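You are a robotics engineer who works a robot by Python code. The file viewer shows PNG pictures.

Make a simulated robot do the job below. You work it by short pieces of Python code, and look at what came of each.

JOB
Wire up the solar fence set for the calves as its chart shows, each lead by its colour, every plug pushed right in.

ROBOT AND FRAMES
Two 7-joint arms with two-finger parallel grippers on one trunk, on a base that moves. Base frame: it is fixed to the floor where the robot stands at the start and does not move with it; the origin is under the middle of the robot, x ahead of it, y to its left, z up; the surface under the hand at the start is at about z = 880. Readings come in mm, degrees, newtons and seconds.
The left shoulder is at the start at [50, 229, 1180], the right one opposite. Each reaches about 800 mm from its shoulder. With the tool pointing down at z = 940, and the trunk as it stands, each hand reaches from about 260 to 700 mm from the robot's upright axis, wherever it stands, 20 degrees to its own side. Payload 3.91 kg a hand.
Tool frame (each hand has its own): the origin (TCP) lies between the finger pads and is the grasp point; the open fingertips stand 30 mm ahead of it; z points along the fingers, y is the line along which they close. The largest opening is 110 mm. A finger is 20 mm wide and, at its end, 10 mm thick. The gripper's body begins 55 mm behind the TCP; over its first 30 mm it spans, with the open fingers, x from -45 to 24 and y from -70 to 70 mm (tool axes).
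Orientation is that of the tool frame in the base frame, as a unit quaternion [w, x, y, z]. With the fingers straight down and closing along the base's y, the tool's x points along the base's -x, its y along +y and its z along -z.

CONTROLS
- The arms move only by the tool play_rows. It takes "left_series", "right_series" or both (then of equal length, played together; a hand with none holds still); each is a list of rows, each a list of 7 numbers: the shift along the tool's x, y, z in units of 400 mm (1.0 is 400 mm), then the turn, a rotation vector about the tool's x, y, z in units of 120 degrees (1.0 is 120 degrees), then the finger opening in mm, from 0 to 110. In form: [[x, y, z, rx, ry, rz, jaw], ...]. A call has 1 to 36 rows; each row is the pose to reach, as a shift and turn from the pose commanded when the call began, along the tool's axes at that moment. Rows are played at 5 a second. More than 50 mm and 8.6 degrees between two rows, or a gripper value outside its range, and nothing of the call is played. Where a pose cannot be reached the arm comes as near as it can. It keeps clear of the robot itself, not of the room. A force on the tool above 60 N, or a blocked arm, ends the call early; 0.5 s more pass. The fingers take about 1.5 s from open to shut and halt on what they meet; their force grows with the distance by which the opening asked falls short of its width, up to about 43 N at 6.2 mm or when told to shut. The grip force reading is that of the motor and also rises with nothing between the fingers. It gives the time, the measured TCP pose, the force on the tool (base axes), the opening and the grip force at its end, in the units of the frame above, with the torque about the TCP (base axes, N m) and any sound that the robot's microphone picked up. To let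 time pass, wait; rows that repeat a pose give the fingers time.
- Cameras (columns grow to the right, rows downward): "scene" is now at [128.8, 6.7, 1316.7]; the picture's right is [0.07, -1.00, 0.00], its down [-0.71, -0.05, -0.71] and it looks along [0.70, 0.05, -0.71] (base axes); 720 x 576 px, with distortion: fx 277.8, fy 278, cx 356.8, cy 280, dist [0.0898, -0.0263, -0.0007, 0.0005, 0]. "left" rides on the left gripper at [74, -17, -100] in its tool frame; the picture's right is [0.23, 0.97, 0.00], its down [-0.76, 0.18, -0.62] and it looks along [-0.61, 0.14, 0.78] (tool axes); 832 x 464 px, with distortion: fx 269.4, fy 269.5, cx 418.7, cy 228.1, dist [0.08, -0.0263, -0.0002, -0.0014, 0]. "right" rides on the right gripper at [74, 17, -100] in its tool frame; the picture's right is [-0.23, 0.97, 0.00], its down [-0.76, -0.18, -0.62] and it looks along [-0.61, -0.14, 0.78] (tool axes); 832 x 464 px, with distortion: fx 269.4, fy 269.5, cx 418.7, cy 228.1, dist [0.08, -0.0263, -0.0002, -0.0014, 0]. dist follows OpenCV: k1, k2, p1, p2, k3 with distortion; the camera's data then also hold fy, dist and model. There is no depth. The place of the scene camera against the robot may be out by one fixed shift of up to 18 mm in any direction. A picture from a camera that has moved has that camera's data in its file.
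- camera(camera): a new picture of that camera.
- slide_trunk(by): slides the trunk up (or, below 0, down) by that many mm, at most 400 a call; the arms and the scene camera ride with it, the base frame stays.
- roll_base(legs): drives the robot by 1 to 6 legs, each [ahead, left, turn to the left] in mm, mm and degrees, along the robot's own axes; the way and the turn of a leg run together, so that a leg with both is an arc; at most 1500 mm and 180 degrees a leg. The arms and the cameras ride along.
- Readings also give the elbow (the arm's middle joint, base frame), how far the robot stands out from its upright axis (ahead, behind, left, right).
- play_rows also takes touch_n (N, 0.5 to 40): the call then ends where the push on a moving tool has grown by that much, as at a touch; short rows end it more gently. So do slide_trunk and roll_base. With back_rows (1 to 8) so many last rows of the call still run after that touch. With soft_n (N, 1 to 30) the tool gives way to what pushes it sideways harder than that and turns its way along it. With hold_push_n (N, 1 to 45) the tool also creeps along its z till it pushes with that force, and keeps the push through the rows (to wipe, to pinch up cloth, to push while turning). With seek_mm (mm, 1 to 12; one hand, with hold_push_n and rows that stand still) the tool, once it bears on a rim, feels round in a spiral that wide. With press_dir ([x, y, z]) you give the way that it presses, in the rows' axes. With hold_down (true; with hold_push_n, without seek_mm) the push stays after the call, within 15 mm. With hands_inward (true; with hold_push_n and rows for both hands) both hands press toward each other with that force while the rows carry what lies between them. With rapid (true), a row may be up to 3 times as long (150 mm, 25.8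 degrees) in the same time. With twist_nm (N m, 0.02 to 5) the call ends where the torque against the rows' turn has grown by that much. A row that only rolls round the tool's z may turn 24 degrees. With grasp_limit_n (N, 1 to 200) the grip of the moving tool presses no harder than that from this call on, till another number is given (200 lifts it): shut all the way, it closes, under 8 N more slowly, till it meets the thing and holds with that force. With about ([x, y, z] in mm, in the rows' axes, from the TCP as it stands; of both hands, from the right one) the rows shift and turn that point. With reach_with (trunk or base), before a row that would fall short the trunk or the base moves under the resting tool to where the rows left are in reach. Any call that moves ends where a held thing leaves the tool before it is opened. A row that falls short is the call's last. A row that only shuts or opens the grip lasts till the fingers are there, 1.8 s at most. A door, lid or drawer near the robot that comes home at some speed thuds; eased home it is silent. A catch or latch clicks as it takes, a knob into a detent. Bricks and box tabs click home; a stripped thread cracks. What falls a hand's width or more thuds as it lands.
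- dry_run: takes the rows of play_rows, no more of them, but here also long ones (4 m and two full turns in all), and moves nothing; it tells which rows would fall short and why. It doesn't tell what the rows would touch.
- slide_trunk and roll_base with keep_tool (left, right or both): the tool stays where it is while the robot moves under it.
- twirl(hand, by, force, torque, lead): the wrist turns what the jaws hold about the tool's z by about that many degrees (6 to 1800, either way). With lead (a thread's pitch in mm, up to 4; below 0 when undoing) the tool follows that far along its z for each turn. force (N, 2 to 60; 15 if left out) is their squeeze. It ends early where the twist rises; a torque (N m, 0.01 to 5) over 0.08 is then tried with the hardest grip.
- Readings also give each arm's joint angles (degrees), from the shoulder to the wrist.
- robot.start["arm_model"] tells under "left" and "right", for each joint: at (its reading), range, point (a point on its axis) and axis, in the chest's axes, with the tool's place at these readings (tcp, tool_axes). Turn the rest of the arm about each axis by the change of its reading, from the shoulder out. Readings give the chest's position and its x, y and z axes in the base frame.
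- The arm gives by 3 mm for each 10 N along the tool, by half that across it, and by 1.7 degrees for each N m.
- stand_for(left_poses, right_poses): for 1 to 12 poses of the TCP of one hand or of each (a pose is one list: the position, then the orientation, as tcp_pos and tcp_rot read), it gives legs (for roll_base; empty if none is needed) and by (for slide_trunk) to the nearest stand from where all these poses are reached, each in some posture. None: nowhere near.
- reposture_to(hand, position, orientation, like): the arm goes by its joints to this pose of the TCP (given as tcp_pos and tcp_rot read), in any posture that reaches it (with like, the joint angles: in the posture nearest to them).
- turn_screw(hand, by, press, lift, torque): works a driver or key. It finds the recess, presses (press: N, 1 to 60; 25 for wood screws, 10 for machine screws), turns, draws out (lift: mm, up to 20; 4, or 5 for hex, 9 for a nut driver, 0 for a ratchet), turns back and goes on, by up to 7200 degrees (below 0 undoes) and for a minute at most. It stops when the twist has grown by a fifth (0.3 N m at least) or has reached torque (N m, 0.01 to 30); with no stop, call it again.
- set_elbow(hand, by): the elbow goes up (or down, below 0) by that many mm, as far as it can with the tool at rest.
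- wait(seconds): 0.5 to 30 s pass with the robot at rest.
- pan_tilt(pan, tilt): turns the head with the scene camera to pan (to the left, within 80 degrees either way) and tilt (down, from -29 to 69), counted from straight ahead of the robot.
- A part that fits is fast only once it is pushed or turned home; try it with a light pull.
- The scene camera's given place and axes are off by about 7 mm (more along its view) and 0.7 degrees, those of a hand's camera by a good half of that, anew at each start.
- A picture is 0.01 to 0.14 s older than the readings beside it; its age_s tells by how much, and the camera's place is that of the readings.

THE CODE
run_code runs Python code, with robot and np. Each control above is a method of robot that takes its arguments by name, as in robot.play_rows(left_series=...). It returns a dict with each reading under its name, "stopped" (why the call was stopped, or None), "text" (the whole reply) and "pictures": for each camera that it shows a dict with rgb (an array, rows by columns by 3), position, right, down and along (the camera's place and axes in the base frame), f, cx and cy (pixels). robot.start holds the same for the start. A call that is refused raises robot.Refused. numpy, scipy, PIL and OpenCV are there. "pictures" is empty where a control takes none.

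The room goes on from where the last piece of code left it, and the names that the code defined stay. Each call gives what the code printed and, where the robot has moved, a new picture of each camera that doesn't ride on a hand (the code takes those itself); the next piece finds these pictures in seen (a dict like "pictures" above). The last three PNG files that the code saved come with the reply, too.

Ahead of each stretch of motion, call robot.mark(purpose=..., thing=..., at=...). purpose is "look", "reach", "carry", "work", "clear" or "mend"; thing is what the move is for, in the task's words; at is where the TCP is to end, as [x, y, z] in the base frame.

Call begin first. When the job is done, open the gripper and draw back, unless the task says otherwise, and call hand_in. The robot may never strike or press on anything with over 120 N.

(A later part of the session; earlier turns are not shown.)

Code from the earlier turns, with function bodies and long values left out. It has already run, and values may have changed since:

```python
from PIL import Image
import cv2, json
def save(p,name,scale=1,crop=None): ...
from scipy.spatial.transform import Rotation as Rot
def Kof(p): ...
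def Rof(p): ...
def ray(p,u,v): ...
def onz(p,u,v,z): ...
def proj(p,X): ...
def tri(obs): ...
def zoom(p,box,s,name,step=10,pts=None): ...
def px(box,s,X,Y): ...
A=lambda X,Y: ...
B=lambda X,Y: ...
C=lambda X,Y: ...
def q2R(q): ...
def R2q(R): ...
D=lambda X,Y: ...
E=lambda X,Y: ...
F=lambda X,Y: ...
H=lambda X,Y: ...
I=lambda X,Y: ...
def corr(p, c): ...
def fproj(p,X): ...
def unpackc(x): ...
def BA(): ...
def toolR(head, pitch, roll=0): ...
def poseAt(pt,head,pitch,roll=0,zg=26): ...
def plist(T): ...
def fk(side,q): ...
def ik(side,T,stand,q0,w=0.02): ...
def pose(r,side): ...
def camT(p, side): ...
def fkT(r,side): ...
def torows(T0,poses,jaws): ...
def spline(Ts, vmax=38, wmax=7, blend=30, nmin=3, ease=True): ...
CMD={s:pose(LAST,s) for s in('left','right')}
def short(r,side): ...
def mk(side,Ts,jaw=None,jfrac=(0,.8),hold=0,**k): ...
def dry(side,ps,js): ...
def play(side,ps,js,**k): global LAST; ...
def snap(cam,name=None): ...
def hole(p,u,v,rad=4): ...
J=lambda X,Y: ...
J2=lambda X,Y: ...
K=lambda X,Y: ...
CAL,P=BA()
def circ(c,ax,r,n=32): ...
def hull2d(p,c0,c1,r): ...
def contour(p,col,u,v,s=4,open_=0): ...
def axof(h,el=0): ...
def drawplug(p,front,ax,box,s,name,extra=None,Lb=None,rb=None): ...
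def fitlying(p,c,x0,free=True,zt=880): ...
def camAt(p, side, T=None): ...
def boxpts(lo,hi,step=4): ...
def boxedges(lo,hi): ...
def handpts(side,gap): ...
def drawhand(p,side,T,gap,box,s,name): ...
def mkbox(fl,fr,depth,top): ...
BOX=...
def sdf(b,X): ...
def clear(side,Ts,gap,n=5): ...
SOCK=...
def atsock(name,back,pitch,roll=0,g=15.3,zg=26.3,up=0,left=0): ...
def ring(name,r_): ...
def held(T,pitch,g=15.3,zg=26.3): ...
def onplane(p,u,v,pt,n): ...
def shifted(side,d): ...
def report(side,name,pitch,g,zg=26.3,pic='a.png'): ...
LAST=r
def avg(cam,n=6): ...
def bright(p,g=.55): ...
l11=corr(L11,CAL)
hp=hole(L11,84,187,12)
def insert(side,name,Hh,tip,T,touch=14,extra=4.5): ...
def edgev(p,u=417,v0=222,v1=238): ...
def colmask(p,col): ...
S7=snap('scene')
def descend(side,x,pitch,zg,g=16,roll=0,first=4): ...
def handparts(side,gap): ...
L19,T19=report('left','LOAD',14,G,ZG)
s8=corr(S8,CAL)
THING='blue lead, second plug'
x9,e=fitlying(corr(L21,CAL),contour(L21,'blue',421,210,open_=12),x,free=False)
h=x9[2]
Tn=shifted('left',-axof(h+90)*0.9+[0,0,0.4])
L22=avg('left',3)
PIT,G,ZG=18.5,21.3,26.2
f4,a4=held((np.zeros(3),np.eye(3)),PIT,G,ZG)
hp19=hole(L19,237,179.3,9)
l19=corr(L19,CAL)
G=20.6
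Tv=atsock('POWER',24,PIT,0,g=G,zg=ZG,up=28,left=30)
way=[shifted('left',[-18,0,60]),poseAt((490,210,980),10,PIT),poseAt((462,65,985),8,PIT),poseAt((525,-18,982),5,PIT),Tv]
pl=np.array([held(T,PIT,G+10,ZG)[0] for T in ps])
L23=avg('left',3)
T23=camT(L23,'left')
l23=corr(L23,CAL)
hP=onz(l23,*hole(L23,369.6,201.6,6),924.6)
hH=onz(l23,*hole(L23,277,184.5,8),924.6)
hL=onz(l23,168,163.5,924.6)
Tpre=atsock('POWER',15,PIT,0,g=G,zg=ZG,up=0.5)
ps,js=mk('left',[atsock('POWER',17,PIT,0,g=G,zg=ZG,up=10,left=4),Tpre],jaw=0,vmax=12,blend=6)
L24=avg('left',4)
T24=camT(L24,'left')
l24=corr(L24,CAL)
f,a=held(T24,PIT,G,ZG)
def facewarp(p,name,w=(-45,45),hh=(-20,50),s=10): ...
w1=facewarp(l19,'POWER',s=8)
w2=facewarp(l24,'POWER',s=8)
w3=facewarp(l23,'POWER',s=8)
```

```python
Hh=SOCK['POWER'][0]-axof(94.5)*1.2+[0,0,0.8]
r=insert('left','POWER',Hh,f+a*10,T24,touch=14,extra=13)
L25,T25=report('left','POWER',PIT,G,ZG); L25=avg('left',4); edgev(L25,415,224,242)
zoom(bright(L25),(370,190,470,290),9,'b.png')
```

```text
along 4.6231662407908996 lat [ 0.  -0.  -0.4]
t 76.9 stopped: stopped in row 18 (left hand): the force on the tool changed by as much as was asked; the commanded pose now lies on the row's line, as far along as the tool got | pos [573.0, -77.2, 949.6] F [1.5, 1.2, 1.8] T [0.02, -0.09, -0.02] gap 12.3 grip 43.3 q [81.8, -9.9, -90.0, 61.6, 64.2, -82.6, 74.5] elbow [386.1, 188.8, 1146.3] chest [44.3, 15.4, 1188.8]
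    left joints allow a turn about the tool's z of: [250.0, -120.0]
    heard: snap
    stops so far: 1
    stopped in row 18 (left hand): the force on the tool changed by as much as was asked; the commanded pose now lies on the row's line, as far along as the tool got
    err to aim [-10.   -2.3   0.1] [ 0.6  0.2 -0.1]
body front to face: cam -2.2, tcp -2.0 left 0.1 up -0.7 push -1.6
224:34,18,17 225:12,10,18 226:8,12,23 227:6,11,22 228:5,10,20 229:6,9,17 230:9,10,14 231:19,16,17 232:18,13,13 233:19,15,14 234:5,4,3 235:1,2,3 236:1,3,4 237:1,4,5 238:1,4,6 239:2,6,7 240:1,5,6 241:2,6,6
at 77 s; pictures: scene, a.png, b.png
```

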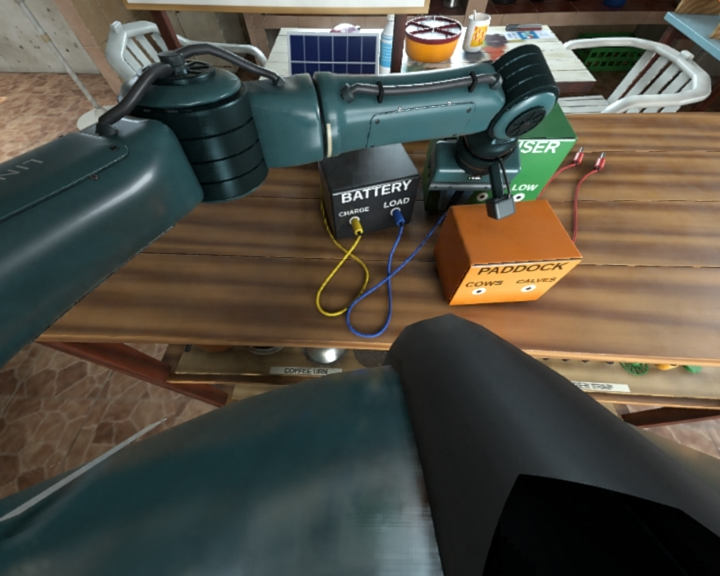

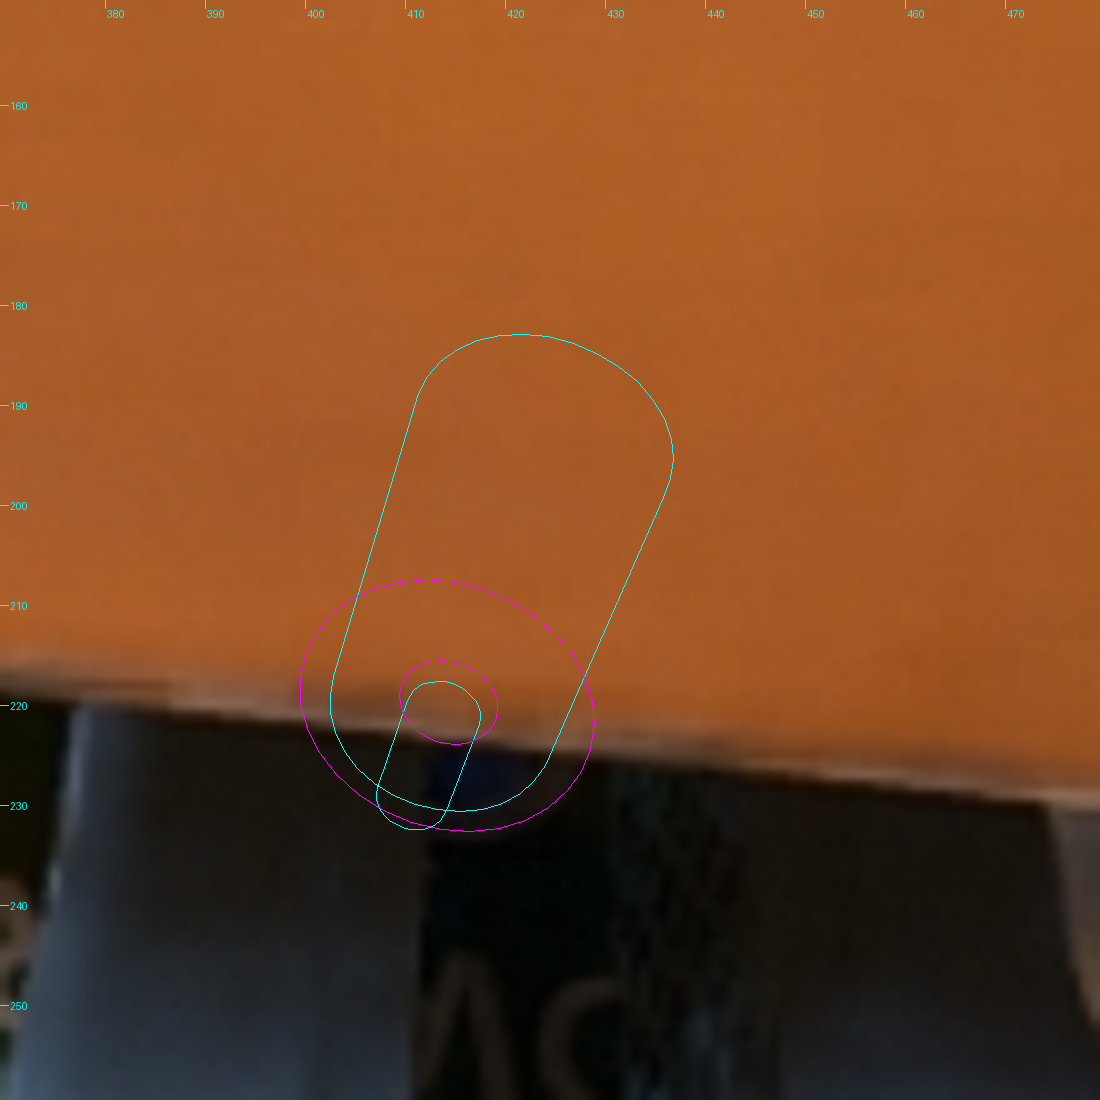

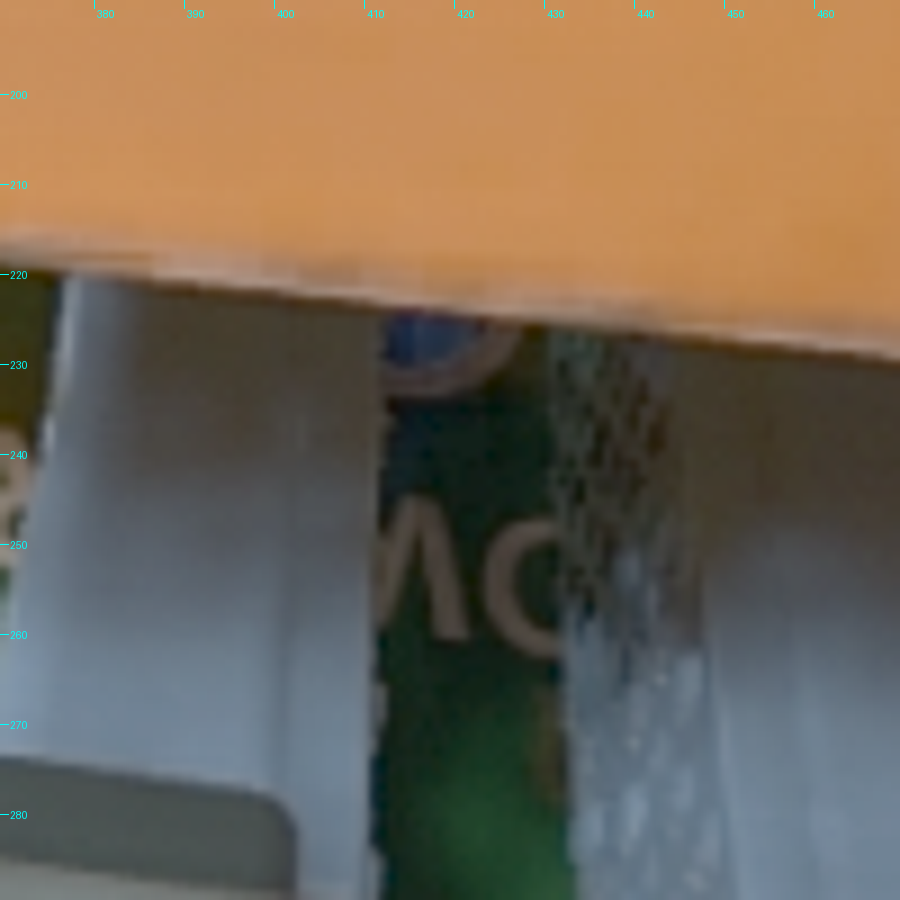

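```python
ax=axof(4.5)
robot.mark(purpose='work',thing='blue plug in ENERGISER POWER, light pull',at=[float(x) for x in T25[0]])
r=play('left',[shifted('left',-ax*t) for t in (1.5,1.5,1.5)],[0]*3)
edgev(avg('left',4),415,224,242)
S9=avg('scene',4); s9=corr(S9,CAL); s7=corr(S7,CAL)
for nm,s_ in (('S7',s7),('S8',s8),('S9',s9)):
    print(nm,[ (k,onz(s_,*hole(s_,*fproj(s_,P[k])[0],3),923.5)) for k in ('LOW','COWS','CALVES')])
zoom(S9,(540,130,630,260),10,'a.png',10)
zoom(L23,(0,130,90,240),10,'b.png',10)
zoom(avg('right',3),(400,120,600,300),6,'c.png',10)
```

```text
t 77.6 stopped: None | pos [572.8, -76.9, 949.4] F [4.7, 0.1, -0.1] T [0.01, -0.11, -0.04] gap 12.3 grip 42.6 q [81.7, -9.3, -90.0, 62.7, 63.8, -82.3, 75.1] elbow [384.0, 195.4, 1144.0] chest [44.8, 15.4, 1188.8]
    left_mean force: [4.59, 0.24, -0.3]
    right_mean force: [-0.06, -0.02, -0.08]
    left joints allow a turn about the tool's z of: [250.0, -120.0]
    stops so far: 1
    err to aim [ 1.3  0.4 -0.2] [-0.1 -0.4 -0.1]
224:122,72,41 225:97,56,31 226:89,60,41 227:37,22,13 228:9,4,3 229:6,6,7 230:11,9,10 231:21,17,16 232:22,17,14 233:21,17,15 234:6,6,6 235:2,4,5 236:2,5,6 237:1,5,5 238:1,4,5 239:2,5,6 240:1,5,5 241:2,6,6
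S7 [('LOW', array([ 610.4, -198.8,  923.5])), ('COWS', array([ 403.6, -111. ,  923.5])), ('CALVES', array([ 417.2, -180.2,  923.5]))]
S8 [('LOW', array([ 610.2, -198.9,  923.5])), ('COWS', array([ 403.6, -111.1,  923.5])), ('CALVES', array([ 417. , -180.3,  923.5]))]
S9 [('LOW', array([ 610.8, -197.8,  923.5])), ('COWS', array([ 403.6, -111. ,  923.5])), ('CALVES', array([ 417.1, -180.3,  923.5]))]
at 78 s; pictures: scene, a.png, b.png, c.png
```

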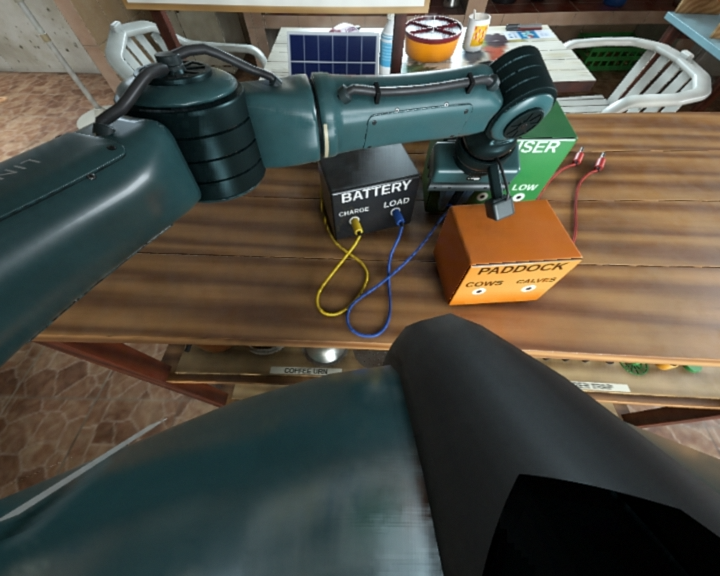

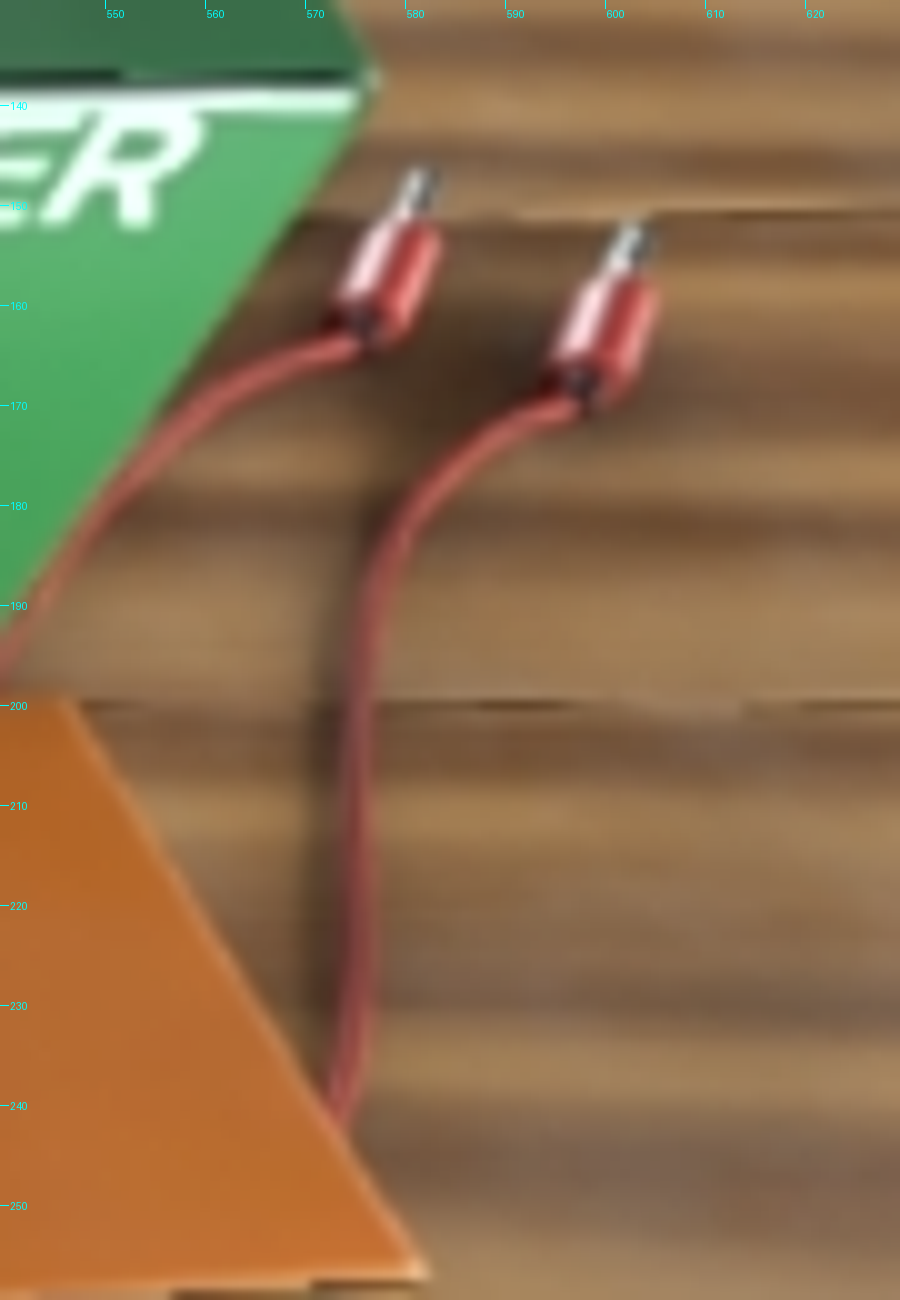

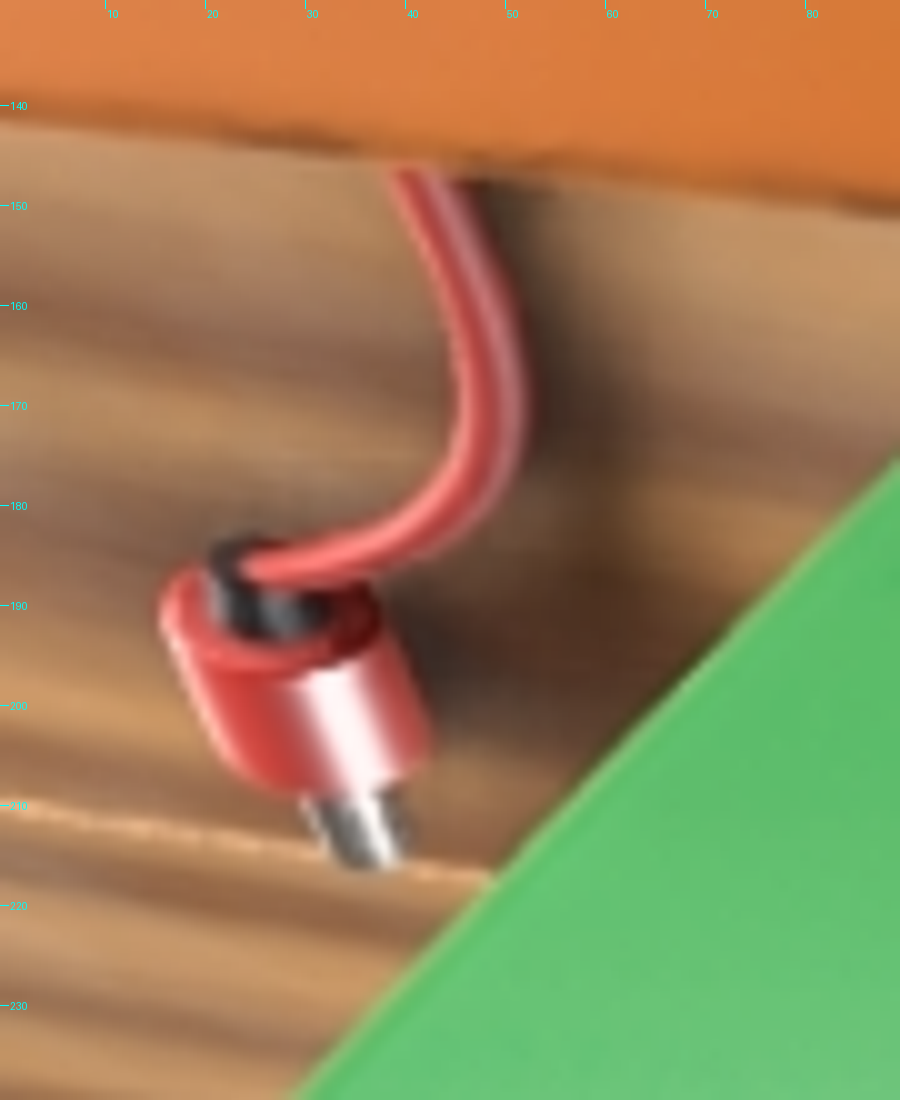

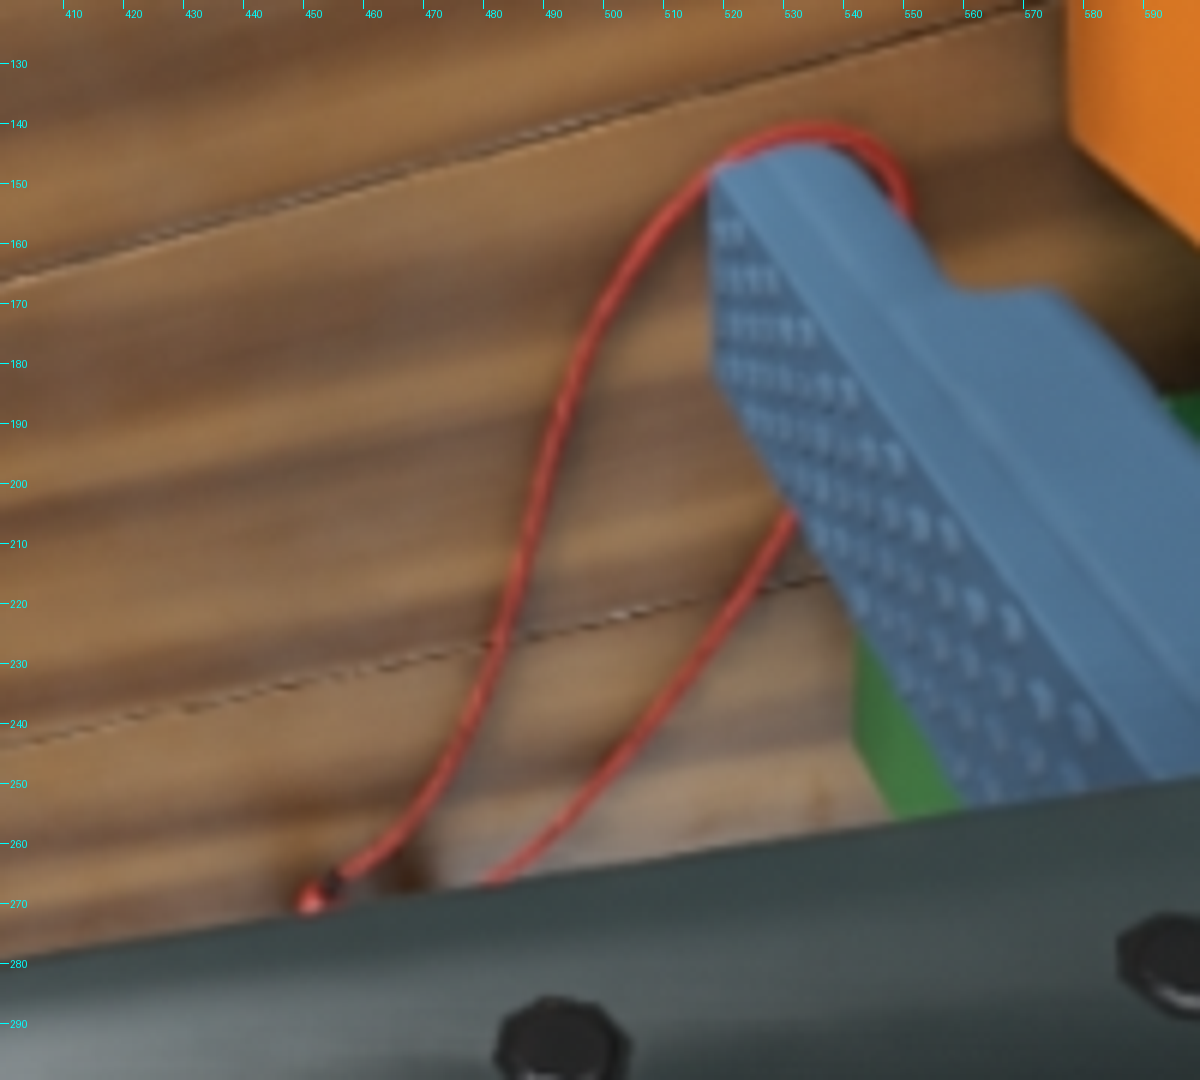

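```python
print('tip',tri([(l23,35.8,213),(s9,603,153)]),onz(l23,35.8,213,887),onz(s9,603,153,887))
print('rear',tri([(l23,26.5,190.5),(s9,597.7,167)]),onz(l23,26.5,190.5,887),onz(s9,597.7,167,887))
print('front',onz(l23,31.5,203.5,887),onz(s9,601.3,159.5,887))
print('r1 tip',onz(s9,581.6,147.8,887),'rear',onz(s9,575.8,161,887))
SOCK['LOW']=(np.array([609.7,-196.2,924.6]),4.0); SOCK['CALVES']=(np.array([415.5,-179.5,924.6]),11.2)
for pit in (20,25,30,35):
    rp=[poseAt((782,-357,887),-22,pit),poseAt((782,-357,940),-22,pit),atsock('LOW',0,pit,35),atsock('LOW',25,pit,35,up=60)]
    print(pit,'r1+LOW',robot.stand_for(right_poses=[plist(T) for T in rp])['text'].replace('\n',' '))
    rp+=[poseAt((765,-394,887),-22,pit),atsock('CALVES',0,pit,20),atsock('CALVES',28,pit,20)]
    print(pit,'all',robot.stand_for(right_poses=[plist(T) for T in rp])['text'].replace('\n',' '))
```

```text
tip (array([ 814.9, -419.5,  882.2]), [0.1, 0.1]) [ 803.6 -409.3  887. ] [ 807.4 -414.   887. ]
rear (array([ 764.4, -394.9,  882.7]), [0.2, 0.2]) [ 755.5 -386.3  887. ] [ 758.5 -390.3  887. ]
front [ 782.1 -399.3  887. ] [ 784.3 -404.3  887. ]
r1 tip [ 823.7 -376.5  887. ] rear [ 776.1 -353.5  887. ]
20 r1+LOW legs: [[0.0, -375.0, 0.0], [0.0, 0.0, 60.0]] by: 0.0
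20 all legs: [[0.0, -450.0, 0.0], [0.0, 0.0, 60.0]] by: 0.0
25 r1+LOW legs: [[-75.0, -225.0, 0.0], [0.0, 0.0, 60.0]] by: -100.0
25 all legs: [[0.0, -450.0, 0.0], [0.0, 0.0, 60.0]] by: 0.0
30 r1+LOW legs: [[-75.0, -225.0, 0.0], [0.0, 0.0, 60.0]] by: 0.0
30 all legs: [[0.0, -450.0, 0.0], [0.0, 0.0, 60.0]] by: 0.0
35 r1+LOW legs: [[-75.0, -150.0, 0.0], [0.0, 0.0, 60.0]] by: 0.0
35 all legs: [[0.0, -450.0, 0.0], [0.0, 0.0, 60.0]] by: 0.0
at 78 s; pictures: scene
```

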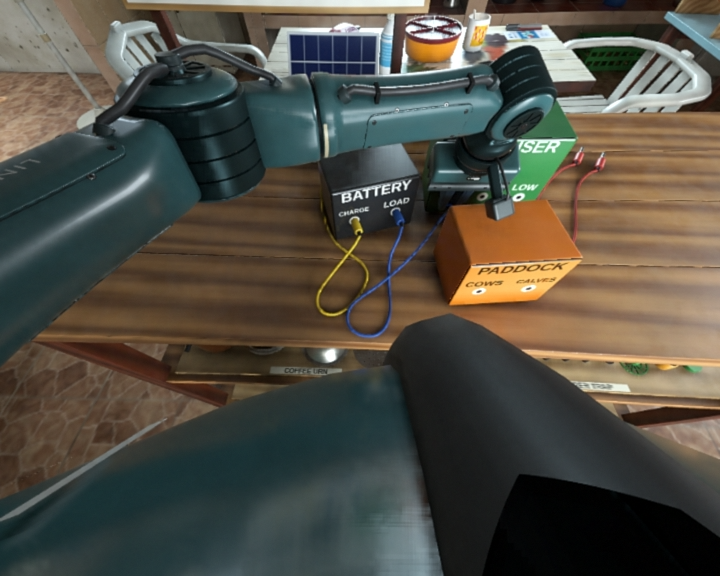

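```python
BOX['energiser']=mkbox((600,-43),(612.5,-228),111,1029)
Tpark=poseAt((400,290,1070),3,8)
robot.mark(purpose='clear',thing='blue plug in ENERGISER POWER',at=[float(x) for x in Tpark[0]])
r=play('left',[shifted('left',ax*1.5),shifted('left',ax*1.5)],[0,28])
ps,js=mk('left',[shifted('left',-ax*10+[0,0,30]),shifted('left',-ax*22+[0,10,115]),Tpark],jaw=28,vmax=40,blend=18)
clear('left',ps,28,6); dry('left',ps,js)
r=play('left',ps,js)
L26=snap('left')
for pit in (20,24,28):
    for roll in (20,35,45):
        print(pit,roll); clear('right',[atsock('LOW',b,pit,roll,g=17,zg=27) for b in (30,15,0)],14,4)
```

```text
t 78.3 stopped: None | pos [571.4, -76.7, 949.2] F [0.4, -0.6, -0.6] T [0.0, 0.01, 0.02] gap 28.4 grip 0.0 q [81.6, -9.5, -89.8, 62.2, 64.2, -82.3, 74.7] elbow [387.4, 190.3, 1145.9] chest [44.3, 15.4, 1188.8]
    left joints allow a turn about the tool's z of: [250.0, -120.0]
    stops so far: 1
    err to aim [-1.6  0.5 -0.4] [-0.1  0.2 -0.1]
bump-energiser 8.0@0; f2-energiser 14.3@0; f1-energiser 14.7@0; f2u-energiser 19.0@0; f1u-energiser 19.5@0; body-paddock 20.0@0
15 rows; every row is in reach
t 81.7 stopped: None | pos [395.3, 291.8, 1096.3] F [0.5, 0.9, 0.4] T [-0.01, -0.01, -0.01] gap 28.4 grip 0.0 q [90.5, 66.5, -70.0, 127.7, 95.8, -101.9, 61.1] elbow [207.8, 530.5, 1198.2] chest [44.2, 15.5, 1188.9]
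    left joints allow a turn about the tool's z of: [230.0, -110.0]
    stops so far: 1
    err to aim [-1.1  2.   0.6] [-0.4 -0.2 -0.2]
20 20
bump-energiser 3.3@2; f1u-paddock 4.2@0; f1-energiser 7.2@2; f2-energiser 7.2@2
20 35
bump-energiser 3.3@2; f1-energiser 7.2@2; f2-energiser 7.2@2; f1u-paddock 10.6@0
20 45
f1-energiser 7.2@2; f2-energiser 7.2@2; f1u-energiser 12.4@2; f2u-energiser 12.4@2
24 20
f1u-paddock 2.0@0; body-paddock 5.9@0; f1-energiser 7.3@2; f2-energiser 7.3@2
24 35
f1-energiser 7.3@2; f2-energiser 7.3@2; f1u-paddock 8.7@0; bump-energiser 9.8@2
24 45
f1-energiser 7.3@2; f2-energiser 7.3@2; f1u-paddock 11.7@0; f2u-energiser 13.6@2
28 20
f1u-paddock 0.4@0; cam-paddock 1.5@0; body-paddock 1.8@0; f1-energiser 7.4@2
28 35
f1u-paddock 6.8@0; f1-energiser 7.4@2; f2-energiser 7.4@2; cam-paddock 10.8@0
28 45
f1-energiser 7.4@2; f2-energiser 7.4@2; f1u-paddock 10.2@0; f1-paddock 14.2@0
at 82 s; pictures: scene
```

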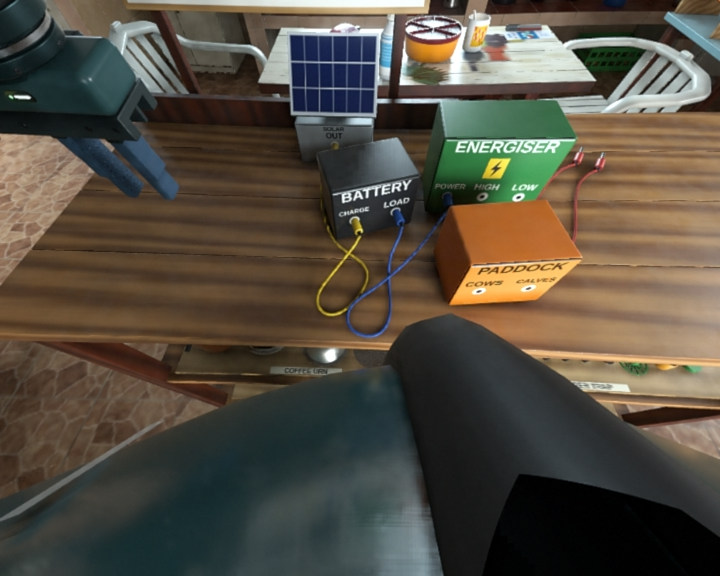

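```python
stand=(55,-105,6,1170)
Rb=Rot.from_euler('z',stand[2],degrees=True).as_matrix()
q=np.array(LAST['right_joint angles']); a_,b_,_,_=fk('right',q); Ts=(np.array([stand[0],stand[1],1188.8])+Rb@a_,Rb@b_); print(Ts[0])
keys=[Ts,poseAt((787,-359,935),-25.8,21),poseAt((787,-359,887),-25.8,21),poseAt((740,-350,950),-20,21,5),atsock('LOW',35,21,45,left=-70,up=10),atsock('LOW',30,21,45),atsock('LOW',0,21,45),atsock('LOW',20,21,45,left=-70,up=60),poseAt((770,-396,935),-25.5,15),poseAt((770,-396,887),-25.5,15),poseAt((520,-350,960),-5,15),atsock('CALVES',45,15,0,left=-70,up=20),atsock('CALVES',30,15,0),atsock('CALVES',0,15,0)]
for i in range(len(keys)-1):
    mx=0
    for T in spline(keys[i:i+2],vmax=30):
        q2,e,el=ik('right',T,stand,q); mx=max(mx,abs(q2-q).max()); q=q2
    print(i+1,keys[i+1][0],q,round(e,1),el,'maxstep %.0f'%mx)
```

```text
[ 443.1 -503.4 1166.6]
1 [ 778.6 -354.9  959.3] [-66.  147.   39.4  68.9 104.1 -49.   61.4] 63.9 [ 393.9 -458.7 1264.5] maxstep 7
2 [ 778.6 -354.9  911.3] [-66.  147.   33.5  73.  103.8 -41.7  64.9] 82.4 [ 393.8 -460.1 1263. ] maxstep 2
3 [ 730.5 -348.8  974.2] [-66.  147.   40.6  70.4 107.5 -48.3  56.8] 11.7 [ 394.  -458.4 1264.8] maxstep 3
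4 [ 556.2 -287.5  952. ] [-64.1 115.3  39.8 108.2 140.6 -21.8   9.9] 0.0 [ 292.9 -586.6 1219.1] maxstep 10
5 [ 556.3 -217.3  942. ] [-66.  128.4  38.4 109.9 140.3  -9.7  18.5] 0.0 [ 343.5 -541.3 1238. ] maxstep 4
6 [ 586.2 -215.2  942. ] [-66.  133.5  37.  103.  164.  -11.9  -2.1] 1.2 [ 359.5 -521.1 1245.7] maxstep 13
7 [ 571.2 -286.5 1002. ] [-55.9 116.7  38.9 106.8 141.4 -27.6  14.6] 0.0 [ 289.6 -583.5 1241.3] maxstep 9
8 [ 763.9 -393.1  960.1] [-66.  147.   35.5  63.2 116.5 -51.9  49.6] 50.6 [ 393.8 -459.6 1263.5] maxstep 9
9 [ 763.9 -393.1  912.1] [-66.  147.   29.6  68.1 117.4 -43.9  52. ] 68.5 [ 393.6 -461.1 1262.1] maxstep 3
10 [ 513.3 -349.4  985.1] [-42.3 126.1  31.1 120.8  89.8 -56.5  68.1] 0.0 [ 294.6 -555.9 1299.8] maxstep 9
11 [ 363.3 -261.2  970. ] [-43.8 139.   36.2 144.   81.3 -51.8  88.8] 26.7 [ 326.9 -502.1 1333.5] maxstep 5
12 [ 364.4 -189.6  950. ] [-65.7 147.   57.5 143.3  71.6 -66.3 106.8] 0.0 [ 393.1 -455.3 1271.2] maxstep 6
13 [ 393.8 -183.8  950. ] [-65.1 147.   56.7 137.7  74.1 -64.  100.8] 0.0 [ 392.2 -455.5 1273.4] maxstep 3
at 82 s; pictures: none, as the robot has not moved
```

```python
q0=np.array(LAST['right_joint angles'])
sols=[]
for seed in ([80,20,90,40,-80,-70,-40],[80,20,90,40,100,70,140],[80,20,-90,40,80,-70,40],[80,20,90,40,80,70,-40],[100,20,90,40,-80,-70,0]):
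    q,e,el=ik('right',keys[1],stand,np.array(seed,float)); print(q,round(e,1),el); sols.append((e,q))
q=sols[0][1]
for i in range(1,len(keys)-1):
    mx=0
    for T in spline(keys[i:i+2],vmax=30):
        q2,e,el=ik('right',T,stand,q); mx=max(mx,abs(q2-q).max()); q=q2
    print(i+1,keys[i+1][0],q,round(e,1),el,'maxstep %.0f'%mx)
```

```text
[ 83.9 -12.8  81.3  38.1 -83.2 -69.    7.4] 0.0 [ 427.2 -246.6 1140.6]
[ 90.2 -19.2  98.6  54.5  90.   60.7 172. ] 31.9 [ 417.6 -213.5 1168.1]
[ 86.7  24.5 -89.9  38.2  73.6 -72.4  48.3] 0.0 [ 428.5 -407.2 1153.4]
[  86.9    4.8   88.8    2.    82.1   69.8 -152.9] 18.0 [ 438.6 -340.8 1153.9]
[ 84.7 -12.9  83.7  38.1 -85.4 -68.2   7.3] 0.0 [ 427.3 -246.2 1144. ]
2 [ 778.6 -354.9  911.3] [ 77.1 -10.6  72.8  34.6 -74.4 -67.1  10. ] 0.0 [ 424.8 -258.1 1107. ] maxstep 2
3 [ 730.5 -348.8  974.2] [ 67.  -17.7  48.6  66.1 -46.9 -88.6  -6. ] 0.0 [ 400.  -218.7 1064.9] maxstep 9
4 [ 556.2 -287.5  952. ] [ 18.5  23.9   6.5 108.2  65.4 -94.8  28.2] 0.0 [ 249.7 -443.4  908.4] maxstep 19
5 [ 556.3 -217.3  942. ] [ 22.8  35.  -16.5 109.9  68.3 -75.   41.6] 0.0 [ 263.5 -487.5  940.4] maxstep 6
6 [ 586.2 -215.2  942. ] [ 29.7  37.  -23.1 102.8  71.6 -70.9  40.4] 0.0 [ 287.8 -492.3  960.2] maxstep 4
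7 [ 571.2 -286.5 1002. ] [ 32.4  53.9 -21.5 106.8  88.4 -70.   39.8] 0.0 [ 270.4 -560.2 1020.9] maxstep 4
8 [ 763.9 -393.1  960.1] [ 80.7  26.6 -67.5  35.5  61.  -81.8  38.6] 0.0 [ 422.9 -419.5 1131.5] maxstep 12
9 [ 763.9 -393.1  912.1] [ 77.2  25.2 -69.8  32.2  62.3 -76.   38.1] 0.0 [ 422.1 -412.2 1113. ] maxstep 2
10 [ 513.3 -349.4  985.1] [ 82.9  67.7 -82.1 120.8  74.9 -85.9  64. ] 0.0 [ 292.1 -591.3 1156. ] maxstep 13
11 [ 363.3 -261.2  970. ] [ 88.6  58.6 -92.9 144.   74.1 -86.4  80.8] 26.7 [ 332.6 -561.8 1164.7] maxstep 5
12 [ 364.4 -189.6  950. ] [  92.5   40.3 -102.1  143.3   67.8  -84.6   99.8] 0.0 [ 395.8 -486.  1176.5] maxstep 6
13 [ 393.8 -183.8  950. ] [  93.3   40.3 -102.   137.7   69.2  -82.4   94.4] 0.0 [ 395.5 -486.2 1179.9] maxstep 3
at 82 s; pictures: none, as the robot has not moved
```

```python
THING='red lead, first plug'
robot.mark(purpose='reach',thing=THING,at=[778.6,-354.9,959.3])
r=robot.roll_base(legs=[[2,-125,3]]); LAST=r; print(r['text'])
R4=avg('right',3); S10=avg('scene',3); Lp=snap('left')
CMD['right']=camT(R4,'right'); CMD['left']=camT(Lp,'left')
Th=poseAt((787.6,-359,887+50),-25.8,21,zg=26.5)
ps,js=mk('right',[Th],jaw=33,vmax=40); dry('right',ps,js)
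def chestof(r): 
    c=r['chest position']; return (c[0],c[1],np.degrees(np.arctan2(r['chest axes'][0][1],r['chest axes'][0][0])),c[2])
def jpath(side,q0,q1,stand,n=12):
    Rb=Rot.from_euler('z',stand[2],degrees=True).as_matrix(); pb=np.array([stand[0],stand[1],stand[3]]); o=[]
    for t in np.linspace(0,1,n+1):
        a_,b_,pts,_=fk(side,q0+(q1-q0)*t); o.append((pb+Rb@a_,Rb@b_))
    return o
stand=chestof(r); q0=np.array(r['right_joint angles'])
for Tt in (Th,poseAt((760,-375,990),-25.8,21),poseAt((650,-450,1060),-20,18)):
    q1,e,el=ik('right',Tt,stand,np.array([86.7,24.5,-89.9,38.2,73.6,-72.4,48.3])); print(q1,e)
    o=jpath('right',q0,q1,stand); print(np.array([T[0] for T in o]).round().astype(int).tolist()); clear('right',o,110,3)
zoom(R4,(0,0,832,464),2,'a.png',40)
```

```text
time: 83.6
left_tcp_pos: [393.1, 184.6, 1095.4]
left_tcp_rot: [0.069, -0.052, 0.996, 0.002]
left_ft_force: [0.9, 0.6, -0.1]
left_wrist_torque: [-0.02, 0.0, 0.06]
left_finger_gap: 28.4
left_grip_force: 0.0
left_joint angles: [90.5, 66.3, -70.1, 127.6, 95.7, -102.0, 61.3]
left_elbow: [194.8, 410.8, 1199.3]
right_tcp_pos: [445.5, -507.4, 1167.0]
right_tcp_rot: [0.001, -0.053, 0.999, 0.0]
right_ft_force: [-0.4, 0.1, -0.4]
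right_wrist_torque: [0.02, -0.02, 0.0]
right_finger_gap: 110.0
right_grip_force: 0.0
right_joint angles: [4.8, 110.2, 11.4, 106.4, 114.3, -99.1, 19.6]
right_elbow: [171.6, -622.8, 1299.3]
trunk travel left (down, up): [-409.0, 94.0]
robot x, y, heading: [58.5, -111.9, 6.1]
stands out: [402.0, 295.0, 571.0, 585.0]
chest position: [56.4, -109.5, 1187.9]
chest axes: [[0.9944, 0.1057, 0.0], [-0.1057, 0.9944, -0.0006], [0.0, 0.0006, 1.0]]
head pan, tilt: [4.9, 57.9]
stops so far: 1
13 rows; right hand would fall short: row 10, 11, 12, 13 (row 10: joint 1, 2 at its end (1 is at the shoulder); short by 5.0 mm and 0.0 degrees; another posture of the arm reaches the last pose; with reach_with the robot looks for a place from which the rows are in reach)
[ 84.8  24.2 -88.6  38.2  71.9 -71.5  49.1] 0.0011025840891407904
[[445, -507, 1166], [463, -541, 1139], [482, -565, 1104], [504, -576, 1062], [528, -574, 1018], [556, -559, 976], [585, -534, 939], [615, -501, 911], [646, -466, 894], [677, -432, 888], [710, -402, 896], [744, -376, 920], [779, -355, 962]]
f2-table -36.5@9; f2u-table -20.1@9; f1-table -8.5@9
[ 90.   33.9 -89.2  54.8  72.6 -78.1  54.4] 0.005350630153455498
[[445, -507, 1166], [458, -537, 1143], [474, -558, 1113], [492, -567, 1078], [515, -565, 1043], [540, -552, 1010], [568, -530, 982], [598, -502, 962], [628, -472, 950], [659, -441, 948], [690, -413, 958], [721, -390, 979], [752, -371, 1014]]
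f2-table 23.5@8; f2u-table 39.5@8; f1-table 50.9@9
[ 97.8  59.8 -87.   86.1  79.  -88.9  51.6] 0.009053813821880842
[[445, -507, 1166], [449, -530, 1151], [455, -545, 1133], [465, -553, 1114], [477, -555, 1094], [494, -550, 1076], [513, -539, 1062], [534, -525, 1051], [556, -508, 1046], [578, -490, 1047], [600, -473, 1053], [622, -458, 1066], [642, -447, 1085]]
f2-table 123.2@8; f2u-table 139.8@8; f1-table 145.2@9
at 84 s; pictures: scene, a.png
```

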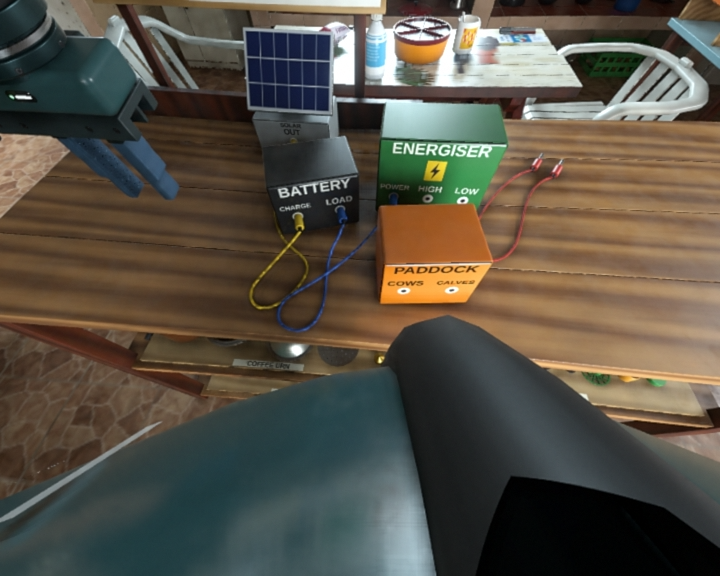

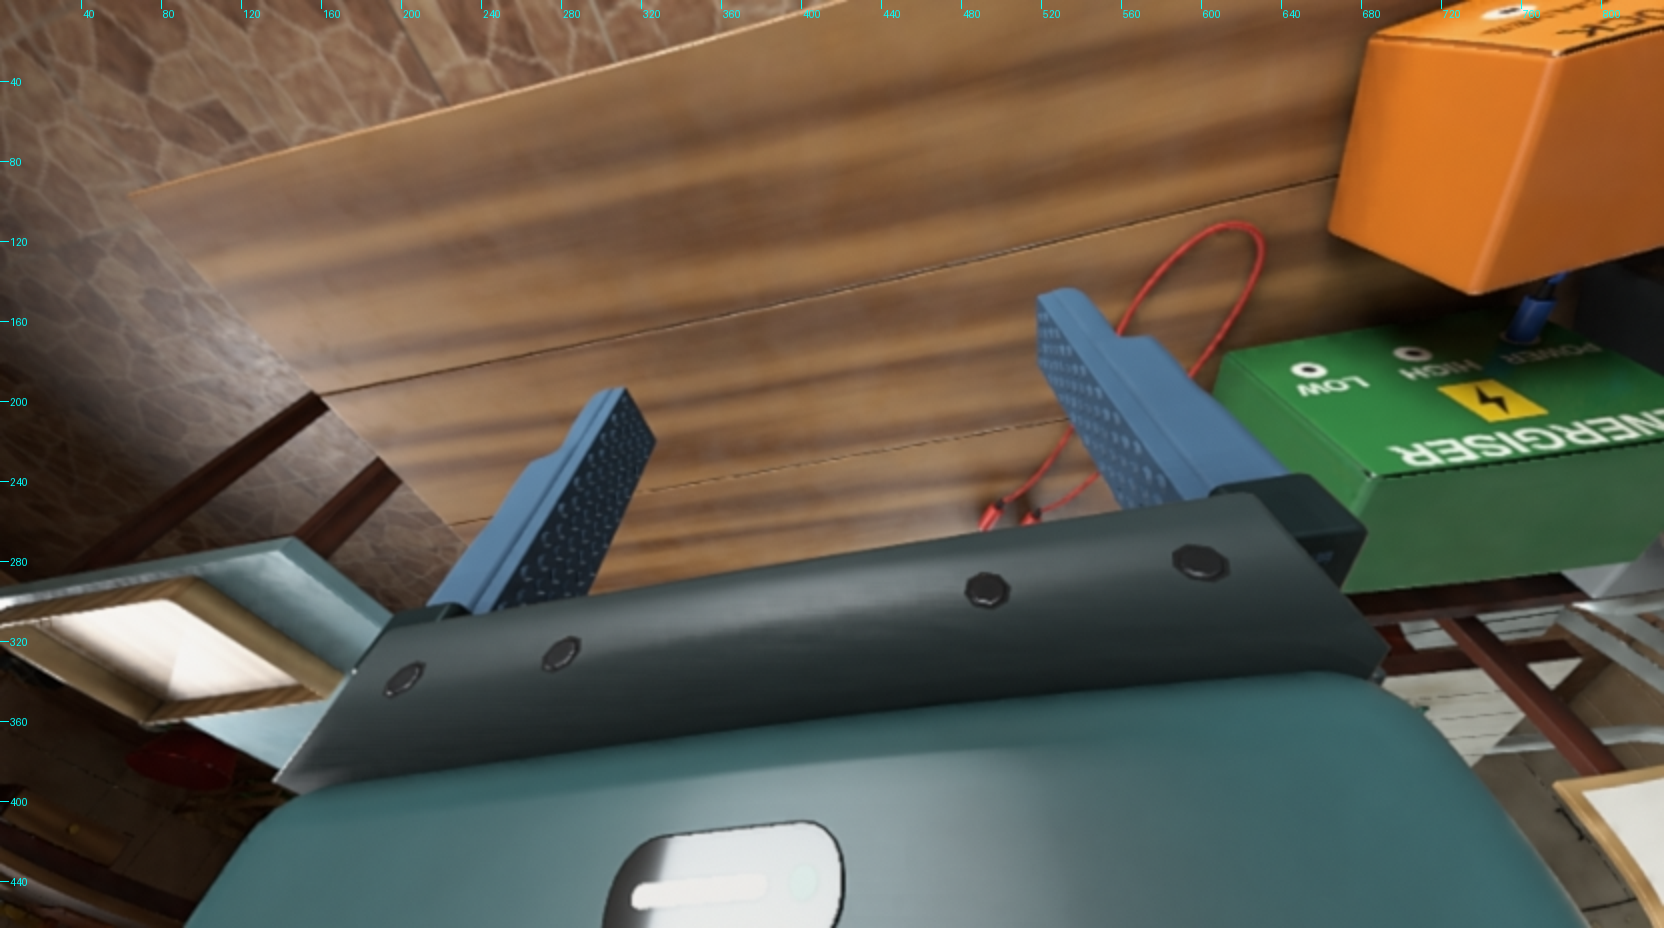

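```python
Tm=poseAt((665,-440,1045),-21,19)
q1,e,el=ik('right',Tm,stand,np.array([95,55,-87,80,79,-88,52.]),w=.05); print(q1,e); o=jpath('right',q0,q1,stand); clear('right',o,110,3)
robot.mark(purpose='reach',thing=THING,at=[float(v) for v in Th[0]])
r=robot.reposture_to(hand='right',position=[float(v) for v in Tm[0]],orientation=[float(v) for v in R2q(Tm[1])],like=[float(v) for v in q1]); LAST=r; short(r,'right')
R5=snap('right'); CMD['right']=camT(R5,'right'); print(CMD['right'][0]-Tm[0])
ps,js=mk('right',[(Th[0]+[-18,-8,25],Th[1]),Th],jaw=33,vmax=30,jfrac=(0,.75)); clear('right',ps[:3],110,3); clear('right',ps[3:],70,3)
d=robot.dry_run(right_series=torows(CMD['right'],ps,js))['text']; print(d)
if 'every row is in reach' in d:
    r=play('right',ps,js)
    R6=avg('right',3); T6r=camT(R6,'right'); print(T6r[0]-Th[0])
    zoom(R6,(0,0,832,464),2,'a.png',40)
    zoom(R6,(320,100,480,240),8,'b.png',10)
```

```text
[ 95.6  57.1 -87.   84.   76.9 -86.7  53.5] 0.005541071231569102
f2-table 109.6@8; f2u-table 126.1@8; f1-table 130.7@9
t 87.0 stopped: None | pos [656.9, -436.1, 1070.9] F [0.2, -0.2, 0.0] T [0.01, 0.0, 0.01] gap 110.0 grip 0.1 q [91.8, 57.0, -81.8, 84.3, 74.5, -88.5, 53.1] elbow [341.2, -562.4, 1198.7] chest [56.5, -110.7, 1190.3]
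    stops so far: 1
[-0.4 -0.9  0.1]
f1u-energiser 120.0@2; body-energiser 127.1@2; f1-energiser 127.1@2
cam-energiser 41.9@5; f1-table 50.1@5; f2-table 50.1@5
every row is in reach
t 89.2 stopped: None | pos [778.8, -354.3, 962.0] F [1.3, -0.9, -0.5] T [0.0, 0.04, -0.01] gap 32.7 grip 0.1 q [83.0, 23.8, -83.9, 37.7, 68.4, -72.6, 48.4] elbow [430.7, -407.2, 1159.5] chest [56.7, -110.4, 1190.5]
    right joints allow a turn about the tool's z of: [120.0, -220.0]
    stops so far: 1
    err to aim [-0.2  0.6  0.3] [0.4 0.2 0. ]
[ 0.  -1.  -0.3]
at 89 s; pictures: scene, a.png, b.png
```

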